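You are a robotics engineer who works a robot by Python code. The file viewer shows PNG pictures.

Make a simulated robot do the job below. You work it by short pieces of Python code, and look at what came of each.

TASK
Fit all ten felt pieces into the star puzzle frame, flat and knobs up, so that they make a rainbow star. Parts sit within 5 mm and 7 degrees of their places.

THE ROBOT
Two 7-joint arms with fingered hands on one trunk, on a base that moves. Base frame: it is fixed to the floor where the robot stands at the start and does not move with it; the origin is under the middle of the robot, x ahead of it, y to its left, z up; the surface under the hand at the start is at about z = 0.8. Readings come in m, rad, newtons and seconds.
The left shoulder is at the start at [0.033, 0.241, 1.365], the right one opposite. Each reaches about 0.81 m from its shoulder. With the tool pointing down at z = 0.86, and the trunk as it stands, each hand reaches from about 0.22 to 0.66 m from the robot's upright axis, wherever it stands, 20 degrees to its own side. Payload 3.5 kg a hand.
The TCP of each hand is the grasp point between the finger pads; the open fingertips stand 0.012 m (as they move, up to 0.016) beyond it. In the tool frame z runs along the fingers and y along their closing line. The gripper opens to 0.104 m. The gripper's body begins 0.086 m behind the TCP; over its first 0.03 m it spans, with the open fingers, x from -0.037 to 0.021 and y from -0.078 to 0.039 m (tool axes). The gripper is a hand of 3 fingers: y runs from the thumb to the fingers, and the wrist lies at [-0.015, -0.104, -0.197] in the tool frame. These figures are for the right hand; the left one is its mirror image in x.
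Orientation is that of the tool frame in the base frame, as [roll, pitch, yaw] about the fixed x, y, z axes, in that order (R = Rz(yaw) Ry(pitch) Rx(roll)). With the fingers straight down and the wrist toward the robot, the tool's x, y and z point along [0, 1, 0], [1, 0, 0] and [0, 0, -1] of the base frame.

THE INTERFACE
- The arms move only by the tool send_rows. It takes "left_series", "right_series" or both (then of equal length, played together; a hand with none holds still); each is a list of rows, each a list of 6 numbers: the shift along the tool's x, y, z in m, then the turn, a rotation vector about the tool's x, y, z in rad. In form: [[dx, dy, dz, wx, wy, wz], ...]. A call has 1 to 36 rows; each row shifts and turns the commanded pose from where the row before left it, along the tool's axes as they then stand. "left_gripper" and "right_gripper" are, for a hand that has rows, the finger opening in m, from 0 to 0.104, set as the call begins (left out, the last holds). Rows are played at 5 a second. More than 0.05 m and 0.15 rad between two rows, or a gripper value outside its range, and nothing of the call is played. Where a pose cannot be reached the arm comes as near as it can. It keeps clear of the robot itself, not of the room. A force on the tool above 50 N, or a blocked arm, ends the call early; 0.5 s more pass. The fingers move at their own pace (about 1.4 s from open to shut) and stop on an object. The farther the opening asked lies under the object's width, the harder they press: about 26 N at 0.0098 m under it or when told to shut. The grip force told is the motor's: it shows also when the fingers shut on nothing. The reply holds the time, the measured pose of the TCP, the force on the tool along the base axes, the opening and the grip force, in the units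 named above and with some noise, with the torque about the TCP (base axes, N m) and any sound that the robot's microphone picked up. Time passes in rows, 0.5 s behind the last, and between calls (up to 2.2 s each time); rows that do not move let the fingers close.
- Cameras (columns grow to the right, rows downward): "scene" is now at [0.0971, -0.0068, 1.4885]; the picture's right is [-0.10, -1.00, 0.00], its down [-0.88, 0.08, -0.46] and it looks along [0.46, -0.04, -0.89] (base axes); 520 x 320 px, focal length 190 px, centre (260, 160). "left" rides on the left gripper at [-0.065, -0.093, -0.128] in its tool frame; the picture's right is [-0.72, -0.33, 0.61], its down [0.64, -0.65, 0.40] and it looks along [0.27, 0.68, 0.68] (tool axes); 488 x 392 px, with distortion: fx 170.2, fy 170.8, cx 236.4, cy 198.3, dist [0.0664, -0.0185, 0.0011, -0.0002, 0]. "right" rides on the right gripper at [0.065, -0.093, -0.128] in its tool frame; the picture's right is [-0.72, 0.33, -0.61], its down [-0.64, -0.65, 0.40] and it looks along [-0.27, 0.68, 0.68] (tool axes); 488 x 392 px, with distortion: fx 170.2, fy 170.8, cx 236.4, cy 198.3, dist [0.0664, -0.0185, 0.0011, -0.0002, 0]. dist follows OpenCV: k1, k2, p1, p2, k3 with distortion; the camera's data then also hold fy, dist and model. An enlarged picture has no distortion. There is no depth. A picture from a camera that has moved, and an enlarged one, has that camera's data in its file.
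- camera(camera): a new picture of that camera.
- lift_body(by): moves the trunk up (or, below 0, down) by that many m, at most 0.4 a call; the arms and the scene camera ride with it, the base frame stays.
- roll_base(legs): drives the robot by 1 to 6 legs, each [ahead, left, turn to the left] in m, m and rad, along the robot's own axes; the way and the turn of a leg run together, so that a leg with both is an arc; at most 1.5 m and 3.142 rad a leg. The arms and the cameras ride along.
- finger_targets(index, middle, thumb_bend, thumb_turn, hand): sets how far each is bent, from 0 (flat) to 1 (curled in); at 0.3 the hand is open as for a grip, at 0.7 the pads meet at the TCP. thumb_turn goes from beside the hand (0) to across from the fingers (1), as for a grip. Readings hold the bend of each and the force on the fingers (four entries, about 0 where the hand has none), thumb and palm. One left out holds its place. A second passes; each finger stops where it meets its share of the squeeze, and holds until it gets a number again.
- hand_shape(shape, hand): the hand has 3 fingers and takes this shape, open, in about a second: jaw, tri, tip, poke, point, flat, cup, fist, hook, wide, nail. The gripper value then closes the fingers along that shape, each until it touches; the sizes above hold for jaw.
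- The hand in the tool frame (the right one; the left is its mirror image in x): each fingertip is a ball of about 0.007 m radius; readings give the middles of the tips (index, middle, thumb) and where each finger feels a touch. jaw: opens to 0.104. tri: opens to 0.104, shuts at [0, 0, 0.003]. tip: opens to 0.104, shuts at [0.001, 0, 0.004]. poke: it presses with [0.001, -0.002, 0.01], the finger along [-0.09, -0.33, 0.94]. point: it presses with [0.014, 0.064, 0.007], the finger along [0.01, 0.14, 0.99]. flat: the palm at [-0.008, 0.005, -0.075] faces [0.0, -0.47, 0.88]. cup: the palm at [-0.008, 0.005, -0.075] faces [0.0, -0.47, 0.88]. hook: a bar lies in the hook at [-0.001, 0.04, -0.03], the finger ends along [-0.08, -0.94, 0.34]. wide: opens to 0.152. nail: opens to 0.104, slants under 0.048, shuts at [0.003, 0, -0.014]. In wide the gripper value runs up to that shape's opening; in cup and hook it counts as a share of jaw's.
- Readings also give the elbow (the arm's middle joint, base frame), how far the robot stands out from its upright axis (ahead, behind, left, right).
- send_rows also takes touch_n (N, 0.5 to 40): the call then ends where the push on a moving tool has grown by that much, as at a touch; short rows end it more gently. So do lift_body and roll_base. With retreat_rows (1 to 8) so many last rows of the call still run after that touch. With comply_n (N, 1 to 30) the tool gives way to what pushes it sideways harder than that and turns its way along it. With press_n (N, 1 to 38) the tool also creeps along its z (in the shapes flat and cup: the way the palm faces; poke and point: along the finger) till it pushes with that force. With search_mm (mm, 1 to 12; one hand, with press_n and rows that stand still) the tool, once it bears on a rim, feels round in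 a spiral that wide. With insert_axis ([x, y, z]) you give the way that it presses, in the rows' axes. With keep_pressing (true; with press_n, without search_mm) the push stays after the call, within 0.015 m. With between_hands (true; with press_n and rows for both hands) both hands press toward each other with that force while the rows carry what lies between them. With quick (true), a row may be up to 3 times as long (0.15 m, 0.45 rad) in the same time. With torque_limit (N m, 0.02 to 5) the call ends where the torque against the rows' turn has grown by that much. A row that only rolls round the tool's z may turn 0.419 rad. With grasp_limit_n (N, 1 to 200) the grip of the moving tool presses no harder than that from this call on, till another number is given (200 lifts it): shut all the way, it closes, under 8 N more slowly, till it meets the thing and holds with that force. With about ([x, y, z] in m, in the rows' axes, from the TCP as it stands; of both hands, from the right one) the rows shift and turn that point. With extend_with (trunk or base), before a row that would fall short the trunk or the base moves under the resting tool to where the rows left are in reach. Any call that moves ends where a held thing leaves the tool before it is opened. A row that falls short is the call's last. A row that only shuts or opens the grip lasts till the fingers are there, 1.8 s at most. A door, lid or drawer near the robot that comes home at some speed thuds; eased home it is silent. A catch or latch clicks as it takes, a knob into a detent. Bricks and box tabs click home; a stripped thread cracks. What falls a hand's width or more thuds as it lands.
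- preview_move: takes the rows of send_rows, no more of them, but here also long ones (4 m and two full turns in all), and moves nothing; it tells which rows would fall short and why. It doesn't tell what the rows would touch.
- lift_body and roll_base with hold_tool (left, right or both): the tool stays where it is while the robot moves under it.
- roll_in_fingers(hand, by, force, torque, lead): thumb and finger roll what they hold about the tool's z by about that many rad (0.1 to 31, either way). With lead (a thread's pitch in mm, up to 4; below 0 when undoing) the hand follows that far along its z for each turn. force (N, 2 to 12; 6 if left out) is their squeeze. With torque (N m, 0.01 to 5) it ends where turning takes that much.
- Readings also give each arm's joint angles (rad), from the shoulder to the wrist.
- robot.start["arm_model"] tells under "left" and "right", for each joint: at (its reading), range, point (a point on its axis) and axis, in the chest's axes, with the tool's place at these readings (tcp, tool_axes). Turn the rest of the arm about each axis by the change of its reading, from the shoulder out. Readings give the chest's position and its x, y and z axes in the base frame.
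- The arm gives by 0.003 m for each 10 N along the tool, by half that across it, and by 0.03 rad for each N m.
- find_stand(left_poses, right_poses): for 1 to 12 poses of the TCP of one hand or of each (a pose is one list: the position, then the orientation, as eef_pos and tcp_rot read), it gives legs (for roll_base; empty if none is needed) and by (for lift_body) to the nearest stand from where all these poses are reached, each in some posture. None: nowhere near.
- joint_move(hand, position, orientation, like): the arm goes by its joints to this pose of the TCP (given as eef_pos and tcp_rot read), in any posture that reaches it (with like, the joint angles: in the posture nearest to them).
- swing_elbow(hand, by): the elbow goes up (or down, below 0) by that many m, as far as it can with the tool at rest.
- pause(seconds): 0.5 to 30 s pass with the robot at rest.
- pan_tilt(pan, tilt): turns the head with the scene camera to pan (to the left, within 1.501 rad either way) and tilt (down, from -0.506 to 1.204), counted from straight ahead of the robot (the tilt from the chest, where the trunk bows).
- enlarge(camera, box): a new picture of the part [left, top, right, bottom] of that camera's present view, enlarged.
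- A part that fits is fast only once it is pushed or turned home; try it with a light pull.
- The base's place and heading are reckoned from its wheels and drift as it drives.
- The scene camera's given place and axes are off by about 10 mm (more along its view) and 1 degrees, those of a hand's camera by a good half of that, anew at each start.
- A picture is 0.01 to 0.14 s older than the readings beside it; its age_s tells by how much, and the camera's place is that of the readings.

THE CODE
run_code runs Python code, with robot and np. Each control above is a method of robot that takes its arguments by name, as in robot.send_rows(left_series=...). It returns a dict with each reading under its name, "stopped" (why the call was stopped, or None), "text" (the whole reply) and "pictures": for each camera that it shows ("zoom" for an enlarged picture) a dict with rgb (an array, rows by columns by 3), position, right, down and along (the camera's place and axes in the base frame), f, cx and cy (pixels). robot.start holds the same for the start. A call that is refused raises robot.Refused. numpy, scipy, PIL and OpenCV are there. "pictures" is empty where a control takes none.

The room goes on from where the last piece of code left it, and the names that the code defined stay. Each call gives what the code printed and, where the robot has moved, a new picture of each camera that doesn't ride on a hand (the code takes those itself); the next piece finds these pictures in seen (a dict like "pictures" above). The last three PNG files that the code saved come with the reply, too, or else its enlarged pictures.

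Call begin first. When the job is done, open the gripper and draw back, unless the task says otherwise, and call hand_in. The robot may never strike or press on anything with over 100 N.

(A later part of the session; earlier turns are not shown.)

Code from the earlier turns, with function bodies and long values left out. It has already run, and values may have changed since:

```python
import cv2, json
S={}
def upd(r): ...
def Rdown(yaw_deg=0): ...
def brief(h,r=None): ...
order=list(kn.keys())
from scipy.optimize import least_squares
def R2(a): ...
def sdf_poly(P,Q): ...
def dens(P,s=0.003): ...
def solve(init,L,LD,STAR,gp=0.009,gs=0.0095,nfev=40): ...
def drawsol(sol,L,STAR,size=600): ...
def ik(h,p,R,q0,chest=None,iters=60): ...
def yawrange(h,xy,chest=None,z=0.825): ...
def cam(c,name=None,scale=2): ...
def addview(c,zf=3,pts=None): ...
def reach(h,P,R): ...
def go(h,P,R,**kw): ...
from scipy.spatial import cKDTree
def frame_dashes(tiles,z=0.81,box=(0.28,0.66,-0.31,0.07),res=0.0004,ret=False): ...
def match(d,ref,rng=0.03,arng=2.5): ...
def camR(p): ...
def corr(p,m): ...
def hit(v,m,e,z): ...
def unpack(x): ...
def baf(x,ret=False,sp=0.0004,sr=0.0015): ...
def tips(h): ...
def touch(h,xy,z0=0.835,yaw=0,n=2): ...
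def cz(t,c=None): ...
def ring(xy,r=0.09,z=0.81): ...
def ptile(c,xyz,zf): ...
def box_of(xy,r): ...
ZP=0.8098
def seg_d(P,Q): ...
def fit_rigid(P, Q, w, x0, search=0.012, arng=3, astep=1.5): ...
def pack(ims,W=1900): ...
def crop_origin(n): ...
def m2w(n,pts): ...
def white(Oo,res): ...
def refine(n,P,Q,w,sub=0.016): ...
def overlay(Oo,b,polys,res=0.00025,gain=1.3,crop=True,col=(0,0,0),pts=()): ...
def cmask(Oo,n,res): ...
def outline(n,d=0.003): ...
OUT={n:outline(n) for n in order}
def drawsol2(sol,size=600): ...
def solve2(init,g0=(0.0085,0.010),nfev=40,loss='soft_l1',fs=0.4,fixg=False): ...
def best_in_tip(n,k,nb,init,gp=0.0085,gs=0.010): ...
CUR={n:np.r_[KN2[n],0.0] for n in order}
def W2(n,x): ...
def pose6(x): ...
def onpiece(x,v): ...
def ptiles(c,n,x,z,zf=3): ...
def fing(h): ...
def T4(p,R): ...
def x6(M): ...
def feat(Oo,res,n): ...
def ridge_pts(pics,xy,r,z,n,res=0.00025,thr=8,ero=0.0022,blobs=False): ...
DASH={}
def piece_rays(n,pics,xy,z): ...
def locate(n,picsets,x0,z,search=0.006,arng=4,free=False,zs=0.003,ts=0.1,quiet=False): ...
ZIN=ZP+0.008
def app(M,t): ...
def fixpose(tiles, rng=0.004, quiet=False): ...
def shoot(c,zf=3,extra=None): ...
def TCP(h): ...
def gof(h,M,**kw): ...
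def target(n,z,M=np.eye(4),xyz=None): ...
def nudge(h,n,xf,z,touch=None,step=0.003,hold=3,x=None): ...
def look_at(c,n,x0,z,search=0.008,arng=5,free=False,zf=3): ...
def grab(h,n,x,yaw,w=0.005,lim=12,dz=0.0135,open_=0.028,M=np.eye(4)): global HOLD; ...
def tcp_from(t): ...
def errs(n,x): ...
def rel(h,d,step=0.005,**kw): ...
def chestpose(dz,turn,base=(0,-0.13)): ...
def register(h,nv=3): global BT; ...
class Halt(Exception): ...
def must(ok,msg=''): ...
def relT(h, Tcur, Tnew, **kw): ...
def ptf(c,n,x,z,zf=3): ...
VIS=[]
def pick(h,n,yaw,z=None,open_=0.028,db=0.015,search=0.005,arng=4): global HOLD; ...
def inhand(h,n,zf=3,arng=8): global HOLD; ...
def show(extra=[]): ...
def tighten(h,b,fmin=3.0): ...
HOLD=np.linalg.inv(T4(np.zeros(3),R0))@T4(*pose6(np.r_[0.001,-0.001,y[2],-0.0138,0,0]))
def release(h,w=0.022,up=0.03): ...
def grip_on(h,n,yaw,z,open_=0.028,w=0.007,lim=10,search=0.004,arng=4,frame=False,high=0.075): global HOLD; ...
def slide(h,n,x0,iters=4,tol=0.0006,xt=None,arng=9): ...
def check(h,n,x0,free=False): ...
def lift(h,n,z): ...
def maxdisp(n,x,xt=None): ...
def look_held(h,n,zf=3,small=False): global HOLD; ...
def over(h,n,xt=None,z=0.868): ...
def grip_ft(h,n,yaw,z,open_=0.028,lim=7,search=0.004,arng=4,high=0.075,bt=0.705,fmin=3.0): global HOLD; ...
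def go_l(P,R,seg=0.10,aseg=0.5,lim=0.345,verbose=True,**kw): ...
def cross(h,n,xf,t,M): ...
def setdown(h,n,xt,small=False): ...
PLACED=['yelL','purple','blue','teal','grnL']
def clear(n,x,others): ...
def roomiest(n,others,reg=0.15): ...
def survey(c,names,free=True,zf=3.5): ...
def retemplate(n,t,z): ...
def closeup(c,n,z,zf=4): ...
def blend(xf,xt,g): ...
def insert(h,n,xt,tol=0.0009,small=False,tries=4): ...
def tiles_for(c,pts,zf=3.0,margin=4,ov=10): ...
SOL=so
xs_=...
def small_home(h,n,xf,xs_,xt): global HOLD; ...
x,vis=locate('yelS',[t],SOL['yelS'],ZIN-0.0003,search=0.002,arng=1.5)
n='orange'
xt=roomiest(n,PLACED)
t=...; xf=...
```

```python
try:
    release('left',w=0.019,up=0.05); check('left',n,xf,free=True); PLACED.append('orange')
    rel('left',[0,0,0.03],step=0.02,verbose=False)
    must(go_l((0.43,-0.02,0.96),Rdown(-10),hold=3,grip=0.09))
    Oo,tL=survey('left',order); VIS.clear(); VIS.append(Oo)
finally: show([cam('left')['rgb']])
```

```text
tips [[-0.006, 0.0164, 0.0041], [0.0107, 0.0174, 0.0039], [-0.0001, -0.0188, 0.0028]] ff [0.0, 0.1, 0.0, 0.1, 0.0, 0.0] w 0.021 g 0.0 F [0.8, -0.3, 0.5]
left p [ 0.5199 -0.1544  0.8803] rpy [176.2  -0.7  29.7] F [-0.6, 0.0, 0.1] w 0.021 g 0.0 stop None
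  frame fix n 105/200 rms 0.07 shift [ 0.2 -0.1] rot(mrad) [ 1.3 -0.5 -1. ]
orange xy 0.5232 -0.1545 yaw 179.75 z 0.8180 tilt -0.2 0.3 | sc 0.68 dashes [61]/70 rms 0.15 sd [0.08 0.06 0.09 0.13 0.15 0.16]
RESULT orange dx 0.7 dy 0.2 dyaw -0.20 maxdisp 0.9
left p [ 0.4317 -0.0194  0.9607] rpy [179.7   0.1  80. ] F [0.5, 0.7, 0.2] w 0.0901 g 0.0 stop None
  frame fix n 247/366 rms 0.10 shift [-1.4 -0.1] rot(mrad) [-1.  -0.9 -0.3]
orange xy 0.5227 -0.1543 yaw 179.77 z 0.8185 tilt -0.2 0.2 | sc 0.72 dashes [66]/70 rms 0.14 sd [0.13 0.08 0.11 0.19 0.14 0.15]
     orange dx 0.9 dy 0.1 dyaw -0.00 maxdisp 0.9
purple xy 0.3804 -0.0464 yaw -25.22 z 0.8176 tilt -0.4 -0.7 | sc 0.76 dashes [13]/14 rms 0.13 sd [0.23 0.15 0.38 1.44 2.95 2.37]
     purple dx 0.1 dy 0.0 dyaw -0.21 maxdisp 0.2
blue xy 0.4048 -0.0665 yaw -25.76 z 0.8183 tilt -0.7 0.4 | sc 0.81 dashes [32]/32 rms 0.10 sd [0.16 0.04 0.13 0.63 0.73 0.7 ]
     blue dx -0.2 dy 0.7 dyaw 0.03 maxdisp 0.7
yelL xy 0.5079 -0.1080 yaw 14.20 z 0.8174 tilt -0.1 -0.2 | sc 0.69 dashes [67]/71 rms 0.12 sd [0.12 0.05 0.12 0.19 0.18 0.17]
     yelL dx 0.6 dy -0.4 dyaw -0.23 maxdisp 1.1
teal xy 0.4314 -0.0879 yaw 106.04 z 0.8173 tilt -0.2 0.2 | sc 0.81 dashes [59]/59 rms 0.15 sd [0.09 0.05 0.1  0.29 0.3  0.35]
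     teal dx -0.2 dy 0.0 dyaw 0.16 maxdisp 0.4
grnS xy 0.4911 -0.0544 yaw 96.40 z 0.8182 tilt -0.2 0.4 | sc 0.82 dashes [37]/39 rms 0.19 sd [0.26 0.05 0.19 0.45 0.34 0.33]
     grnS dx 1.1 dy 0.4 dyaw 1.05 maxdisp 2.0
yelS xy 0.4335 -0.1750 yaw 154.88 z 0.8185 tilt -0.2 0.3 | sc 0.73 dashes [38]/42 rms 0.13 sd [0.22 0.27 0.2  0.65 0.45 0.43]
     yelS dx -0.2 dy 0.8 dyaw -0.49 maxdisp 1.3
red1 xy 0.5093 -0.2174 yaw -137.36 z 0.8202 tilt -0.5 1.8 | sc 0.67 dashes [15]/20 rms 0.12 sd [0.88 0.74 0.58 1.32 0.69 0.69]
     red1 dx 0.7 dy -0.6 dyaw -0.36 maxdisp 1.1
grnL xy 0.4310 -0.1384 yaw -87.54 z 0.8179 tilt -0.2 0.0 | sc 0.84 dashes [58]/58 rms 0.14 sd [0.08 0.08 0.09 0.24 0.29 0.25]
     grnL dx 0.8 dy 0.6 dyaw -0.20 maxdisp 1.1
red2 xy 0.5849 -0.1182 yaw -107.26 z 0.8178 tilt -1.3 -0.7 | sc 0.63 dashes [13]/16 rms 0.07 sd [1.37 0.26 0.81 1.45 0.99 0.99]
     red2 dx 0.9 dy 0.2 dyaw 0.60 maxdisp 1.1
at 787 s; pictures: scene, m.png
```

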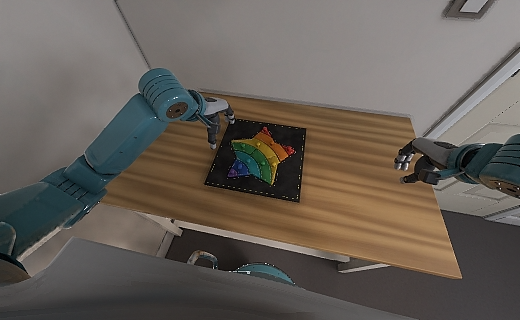

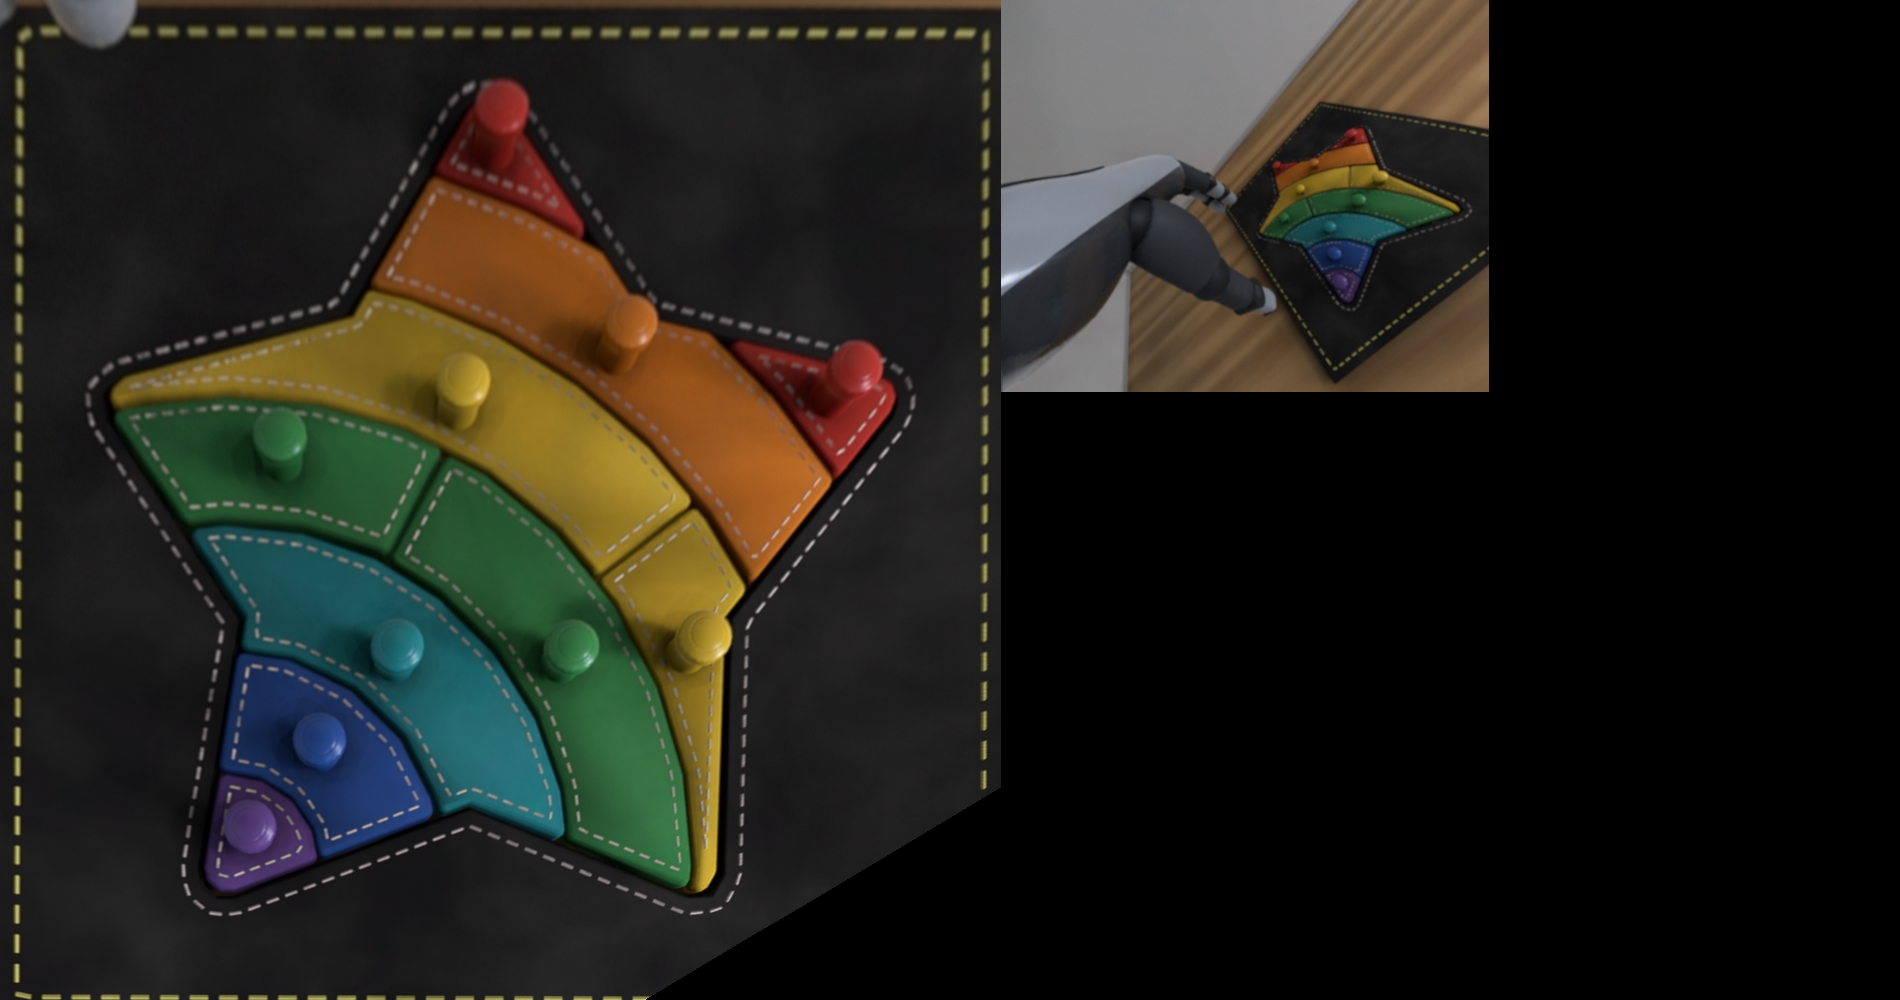

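```python
must(go_l((0.40,0.13,0.98),Rdown(5),grip=0.1)); print(S['left_elbow'])
must(go('right',(0.48,-0.27,0.94),Rdown(50),hold=3,grip=0.1))
E_=np.vstack([dens(OUT[m],0.008)@R2(CUR[m][2]).T+CUR[m][:2] for m in order]); E_=np.c_[E_,np.full(len(E_),ZIN)]
tR=shoot('right',3.5,E_); M=fixpose(tR); tR=[app(M,a) for a in tR]
for m in order:
    x,vis=locate(m,[tL,tR],CUR[m],ZIN,search=0.001,arng=0,free=True); print('     ',errs(m,x))
side=ptile('right',(0.47,-0.12,0.818),2)['rgb']
must(go('right',(0.38,-0.50,1.0),Rdown(0)))
upd(robot.pan_tilt(pan=0.15,tilt=1.0)); upd(robot.pause(seconds=2))
show([cv2.resize(side,None,fx=1.6,fy=1.6),cv2.resize(ptile('scene',(0.47,-0.115,0.815),3)['rgb'],None,fx=2,fy=2)])
brief('left'); brief('right')
```

```text
left p [0.4001 0.1283 0.9813] rpy [180.   -0.1  94.9] F [-0.6, -0.7, 0.1] w 0.0946 g 0.1 stop None
[0.0798, 0.2752, 1.0662]
right p [ 0.4789 -0.2712  0.938 ] rpy [-179.9    0.2  139.7] F [-0.6, 0.4, 0.3] w 0.0971 g 0.1 stop None
  frame fix n 263/417 rms 0.09 shift [-0.   0.4] rot(mrad) [-0.5  1.5  0.1]
orange xy 0.5237 -0.1548 yaw 180.07 z 0.8171 tilt 0.1 -0.2 | sc 0.72 dashes [66, 69]/70 rms 0.20 sd [0.04 0.03 0.03 0.05 0.08 0.09]
      dx 1.1 dy -0.1 dyaw 0.12 maxdisp 1.3
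purple xy 0.3804 -0.0463 yaw -25.24 z 0.8171 tilt 0.2 0.0 | sc 0.77 dashes [13, 11]/14 rms 0.12 sd [0.05 0.07 0.25 0.1  0.47 0.48]
      dx 0.2 dy 0.1 dyaw -0.25 maxdisp 0.3
blue xy 0.4051 -0.0665 yaw -25.67 z 0.8171 tilt 0.1 -0.1 | sc 0.81 dashes [32, 31]/32 rms 0.13 sd [0.03 0.04 0.07 0.06 0.17 0.18]
      dx -0.1 dy 0.7 dyaw 0.01 maxdisp 0.7
yelL xy 0.5081 -0.1081 yaw 14.31 z 0.8171 tilt 0.1 -0.1 | sc 0.68 dashes [67, 70]/71 rms 0.13 sd [0.03 0.02 0.03 0.04 0.05 0.09]
      dx 0.8 dy -0.5 dyaw -0.16 maxdisp 1.2
teal xy 0.4315 -0.0880 yaw 106.12 z 0.8171 tilt -0.0 -0.0 | sc 0.81 dashes [59, 56]/59 rms 0.15 sd [0.03 0.03 0.03 0.04 0.09 0.11]
      dx -0.1 dy -0.0 dyaw 0.17 maxdisp 0.3
grnS xy 0.4917 -0.0544 yaw 96.56 z 0.8171 tilt 0.2 0.1 | sc 0.81 dashes [37, 38]/39 rms 0.19 sd [0.05 0.05 0.06 0.07 0.08 0.15]
      dx 1.3 dy 0.4 dyaw 1.11 maxdisp 2.2
yelS xy 0.4386 -0.1736 yaw 156.78 z 0.8168 tilt 1.6 0.5 | sc 0.75 dashes [21, 18]/42 rms 0.30 sd [0.06 0.06 0.11 0.11 0.58 0.17]
      dx 4.6 dy 2.6 dyaw 1.30 maxdisp 5.9
red1 xy 0.5114 -0.2191 yaw -135.95 z 0.8171 tilt 0.5 -0.3 | sc 0.66 dashes [14, 17]/20 rms 0.20 sd [0.09 0.05 0.26 0.13 0.59 0.56]
      dx 1.0 dy -0.8 dyaw 0.04 maxdisp 1.3
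grnL xy 0.4312 -0.1387 yaw -87.48 z 0.8172 tilt 0.1 -0.1 | sc 0.83 dashes [58, 55]/58 rms 0.17 sd [0.03 0.03 0.03 0.05 0.14 0.1 ]
      dx 0.9 dy 0.4 dyaw -0.19 maxdisp 1.1
red2 xy 0.5856 -0.1182 yaw -106.25 z 0.8170 tilt 0.4 0.0 | sc 0.62 dashes [13, 12]/16 rms 0.13 sd [0.1  0.07 0.34 0.11 0.46 0.51]
      dx 1.4 dy 0.1 dyaw 0.90 maxdisp 1.7
right p [ 0.3797 -0.5002  0.9996] rpy [180.   -0.2  90.2] F [0.1, 0.1, -0.8] w 0.0971 g 0.0 stop None
left p [0.3999 0.1279 0.9814] rpy [180.   -0.2  94.9] F [-0.6, -0.2, 0.2] w 0.0946 g 0.0 stop None
right p [ 0.3806 -0.5017  0.9989] rpy [-180.    -0.2   90.3] F [0.6, -0.5, 0.0] w 0.0971 g 0.1 stop None
at 797 s; pictures: scene, m.png
```

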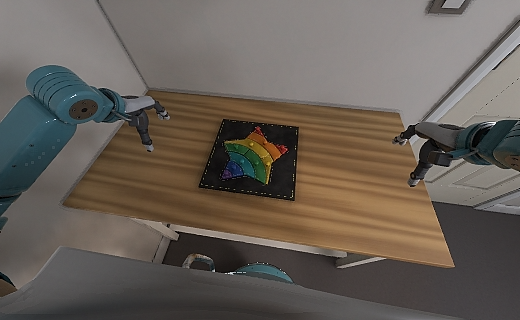

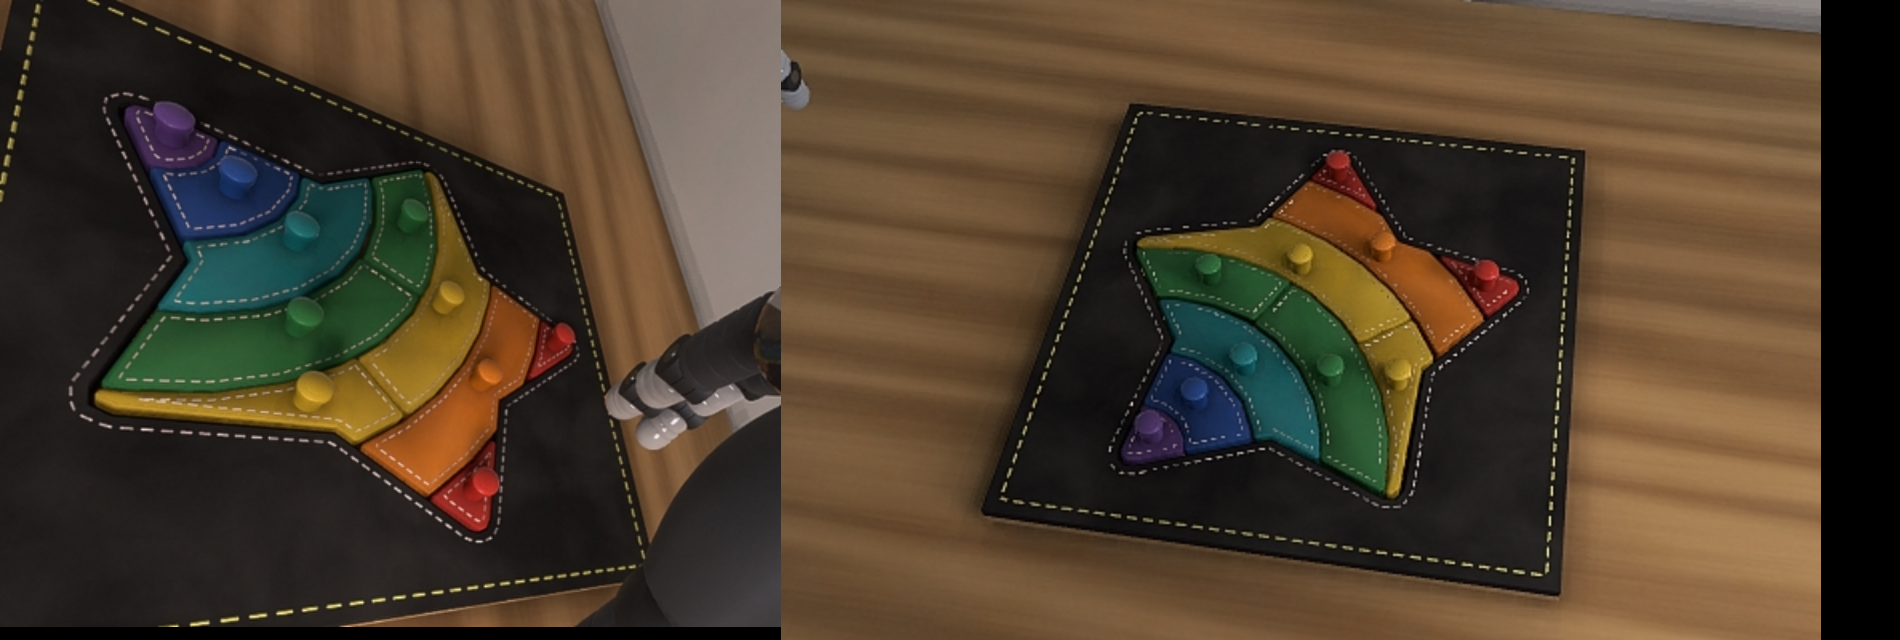

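```python
m='yelS'; V=[piece_rays(m,ps,CUR[m][:2],ZIN) for ps in (tL,tR)]; tr=cKDTree(DASH[m]); x=np.r_[SOL[m],0.8171,0,0]
for lim in (0.002,0.0012,0.0008):
    Mm=[]
    for v in V:
        dd,ii=tr.query(onpiece(x,dict(o=v['o'],d=v['db']))); ok=dd<lim; Mm.append((dict(o=v['o'],d=v['db'][ok]),DASH[m][ii[ok]]))
    s=least_squares(lambda x:np.concatenate([(onpiece(x,a)-b).ravel()/0.0002 for a,b in Mm]),x,loss='soft_l1',x_scale=[.001,.001,.02,.001,.02,.02]); x=s.x
print([len(b) for a,b in Mm],len(DASH[m]),'rms',np.sqrt(np.mean(s.fun**2))*0.2,errs(m,x),'z',x[3],'tilt',np.degrees(x[4:]))
show([overlay(v['O'],v['b'],[W2(m,x)],gain=1.2) for v in V])
```

```text
[36, 36] 42 rms 0.09680149782556217 dx -0.1 dy 0.6 dyaw -0.47 maxdisp 1.1 z 0.8170355053287128 tilt [-0.0143 -0.1864]
at 797 s; pictures: m.png
```

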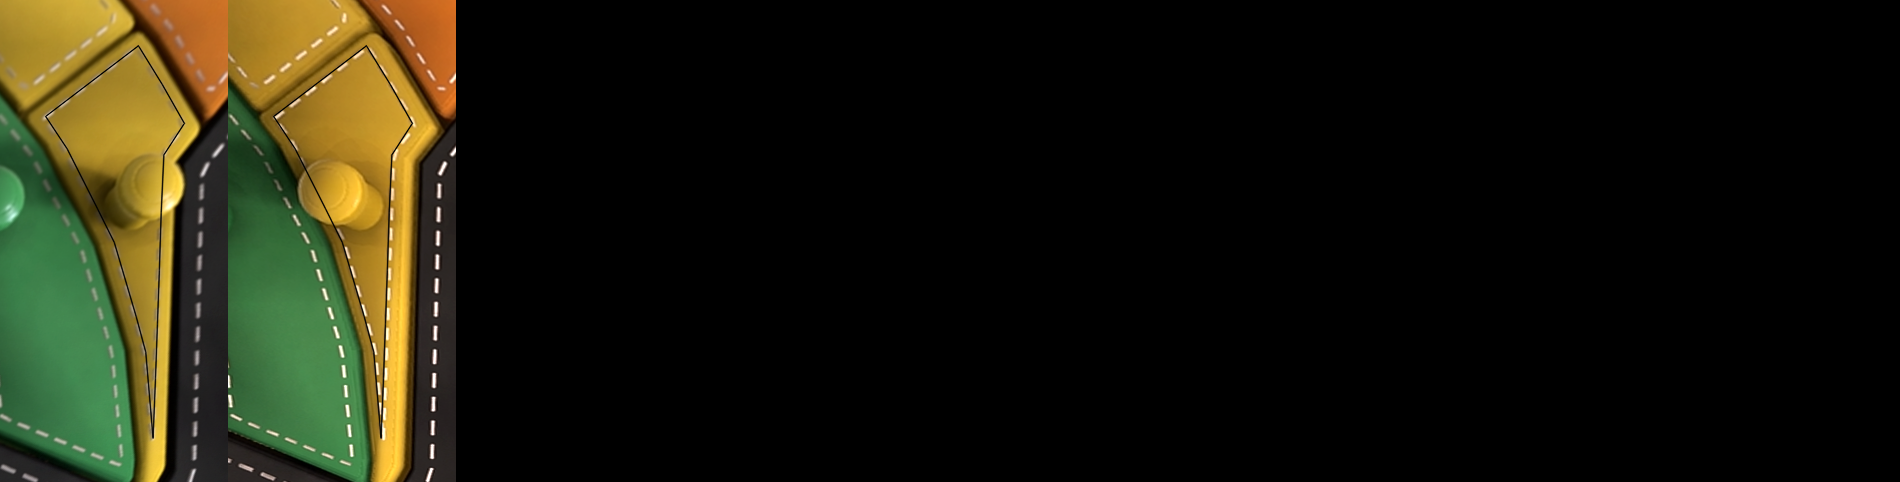

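Request:
hand_in()

```text
Handed in.
```

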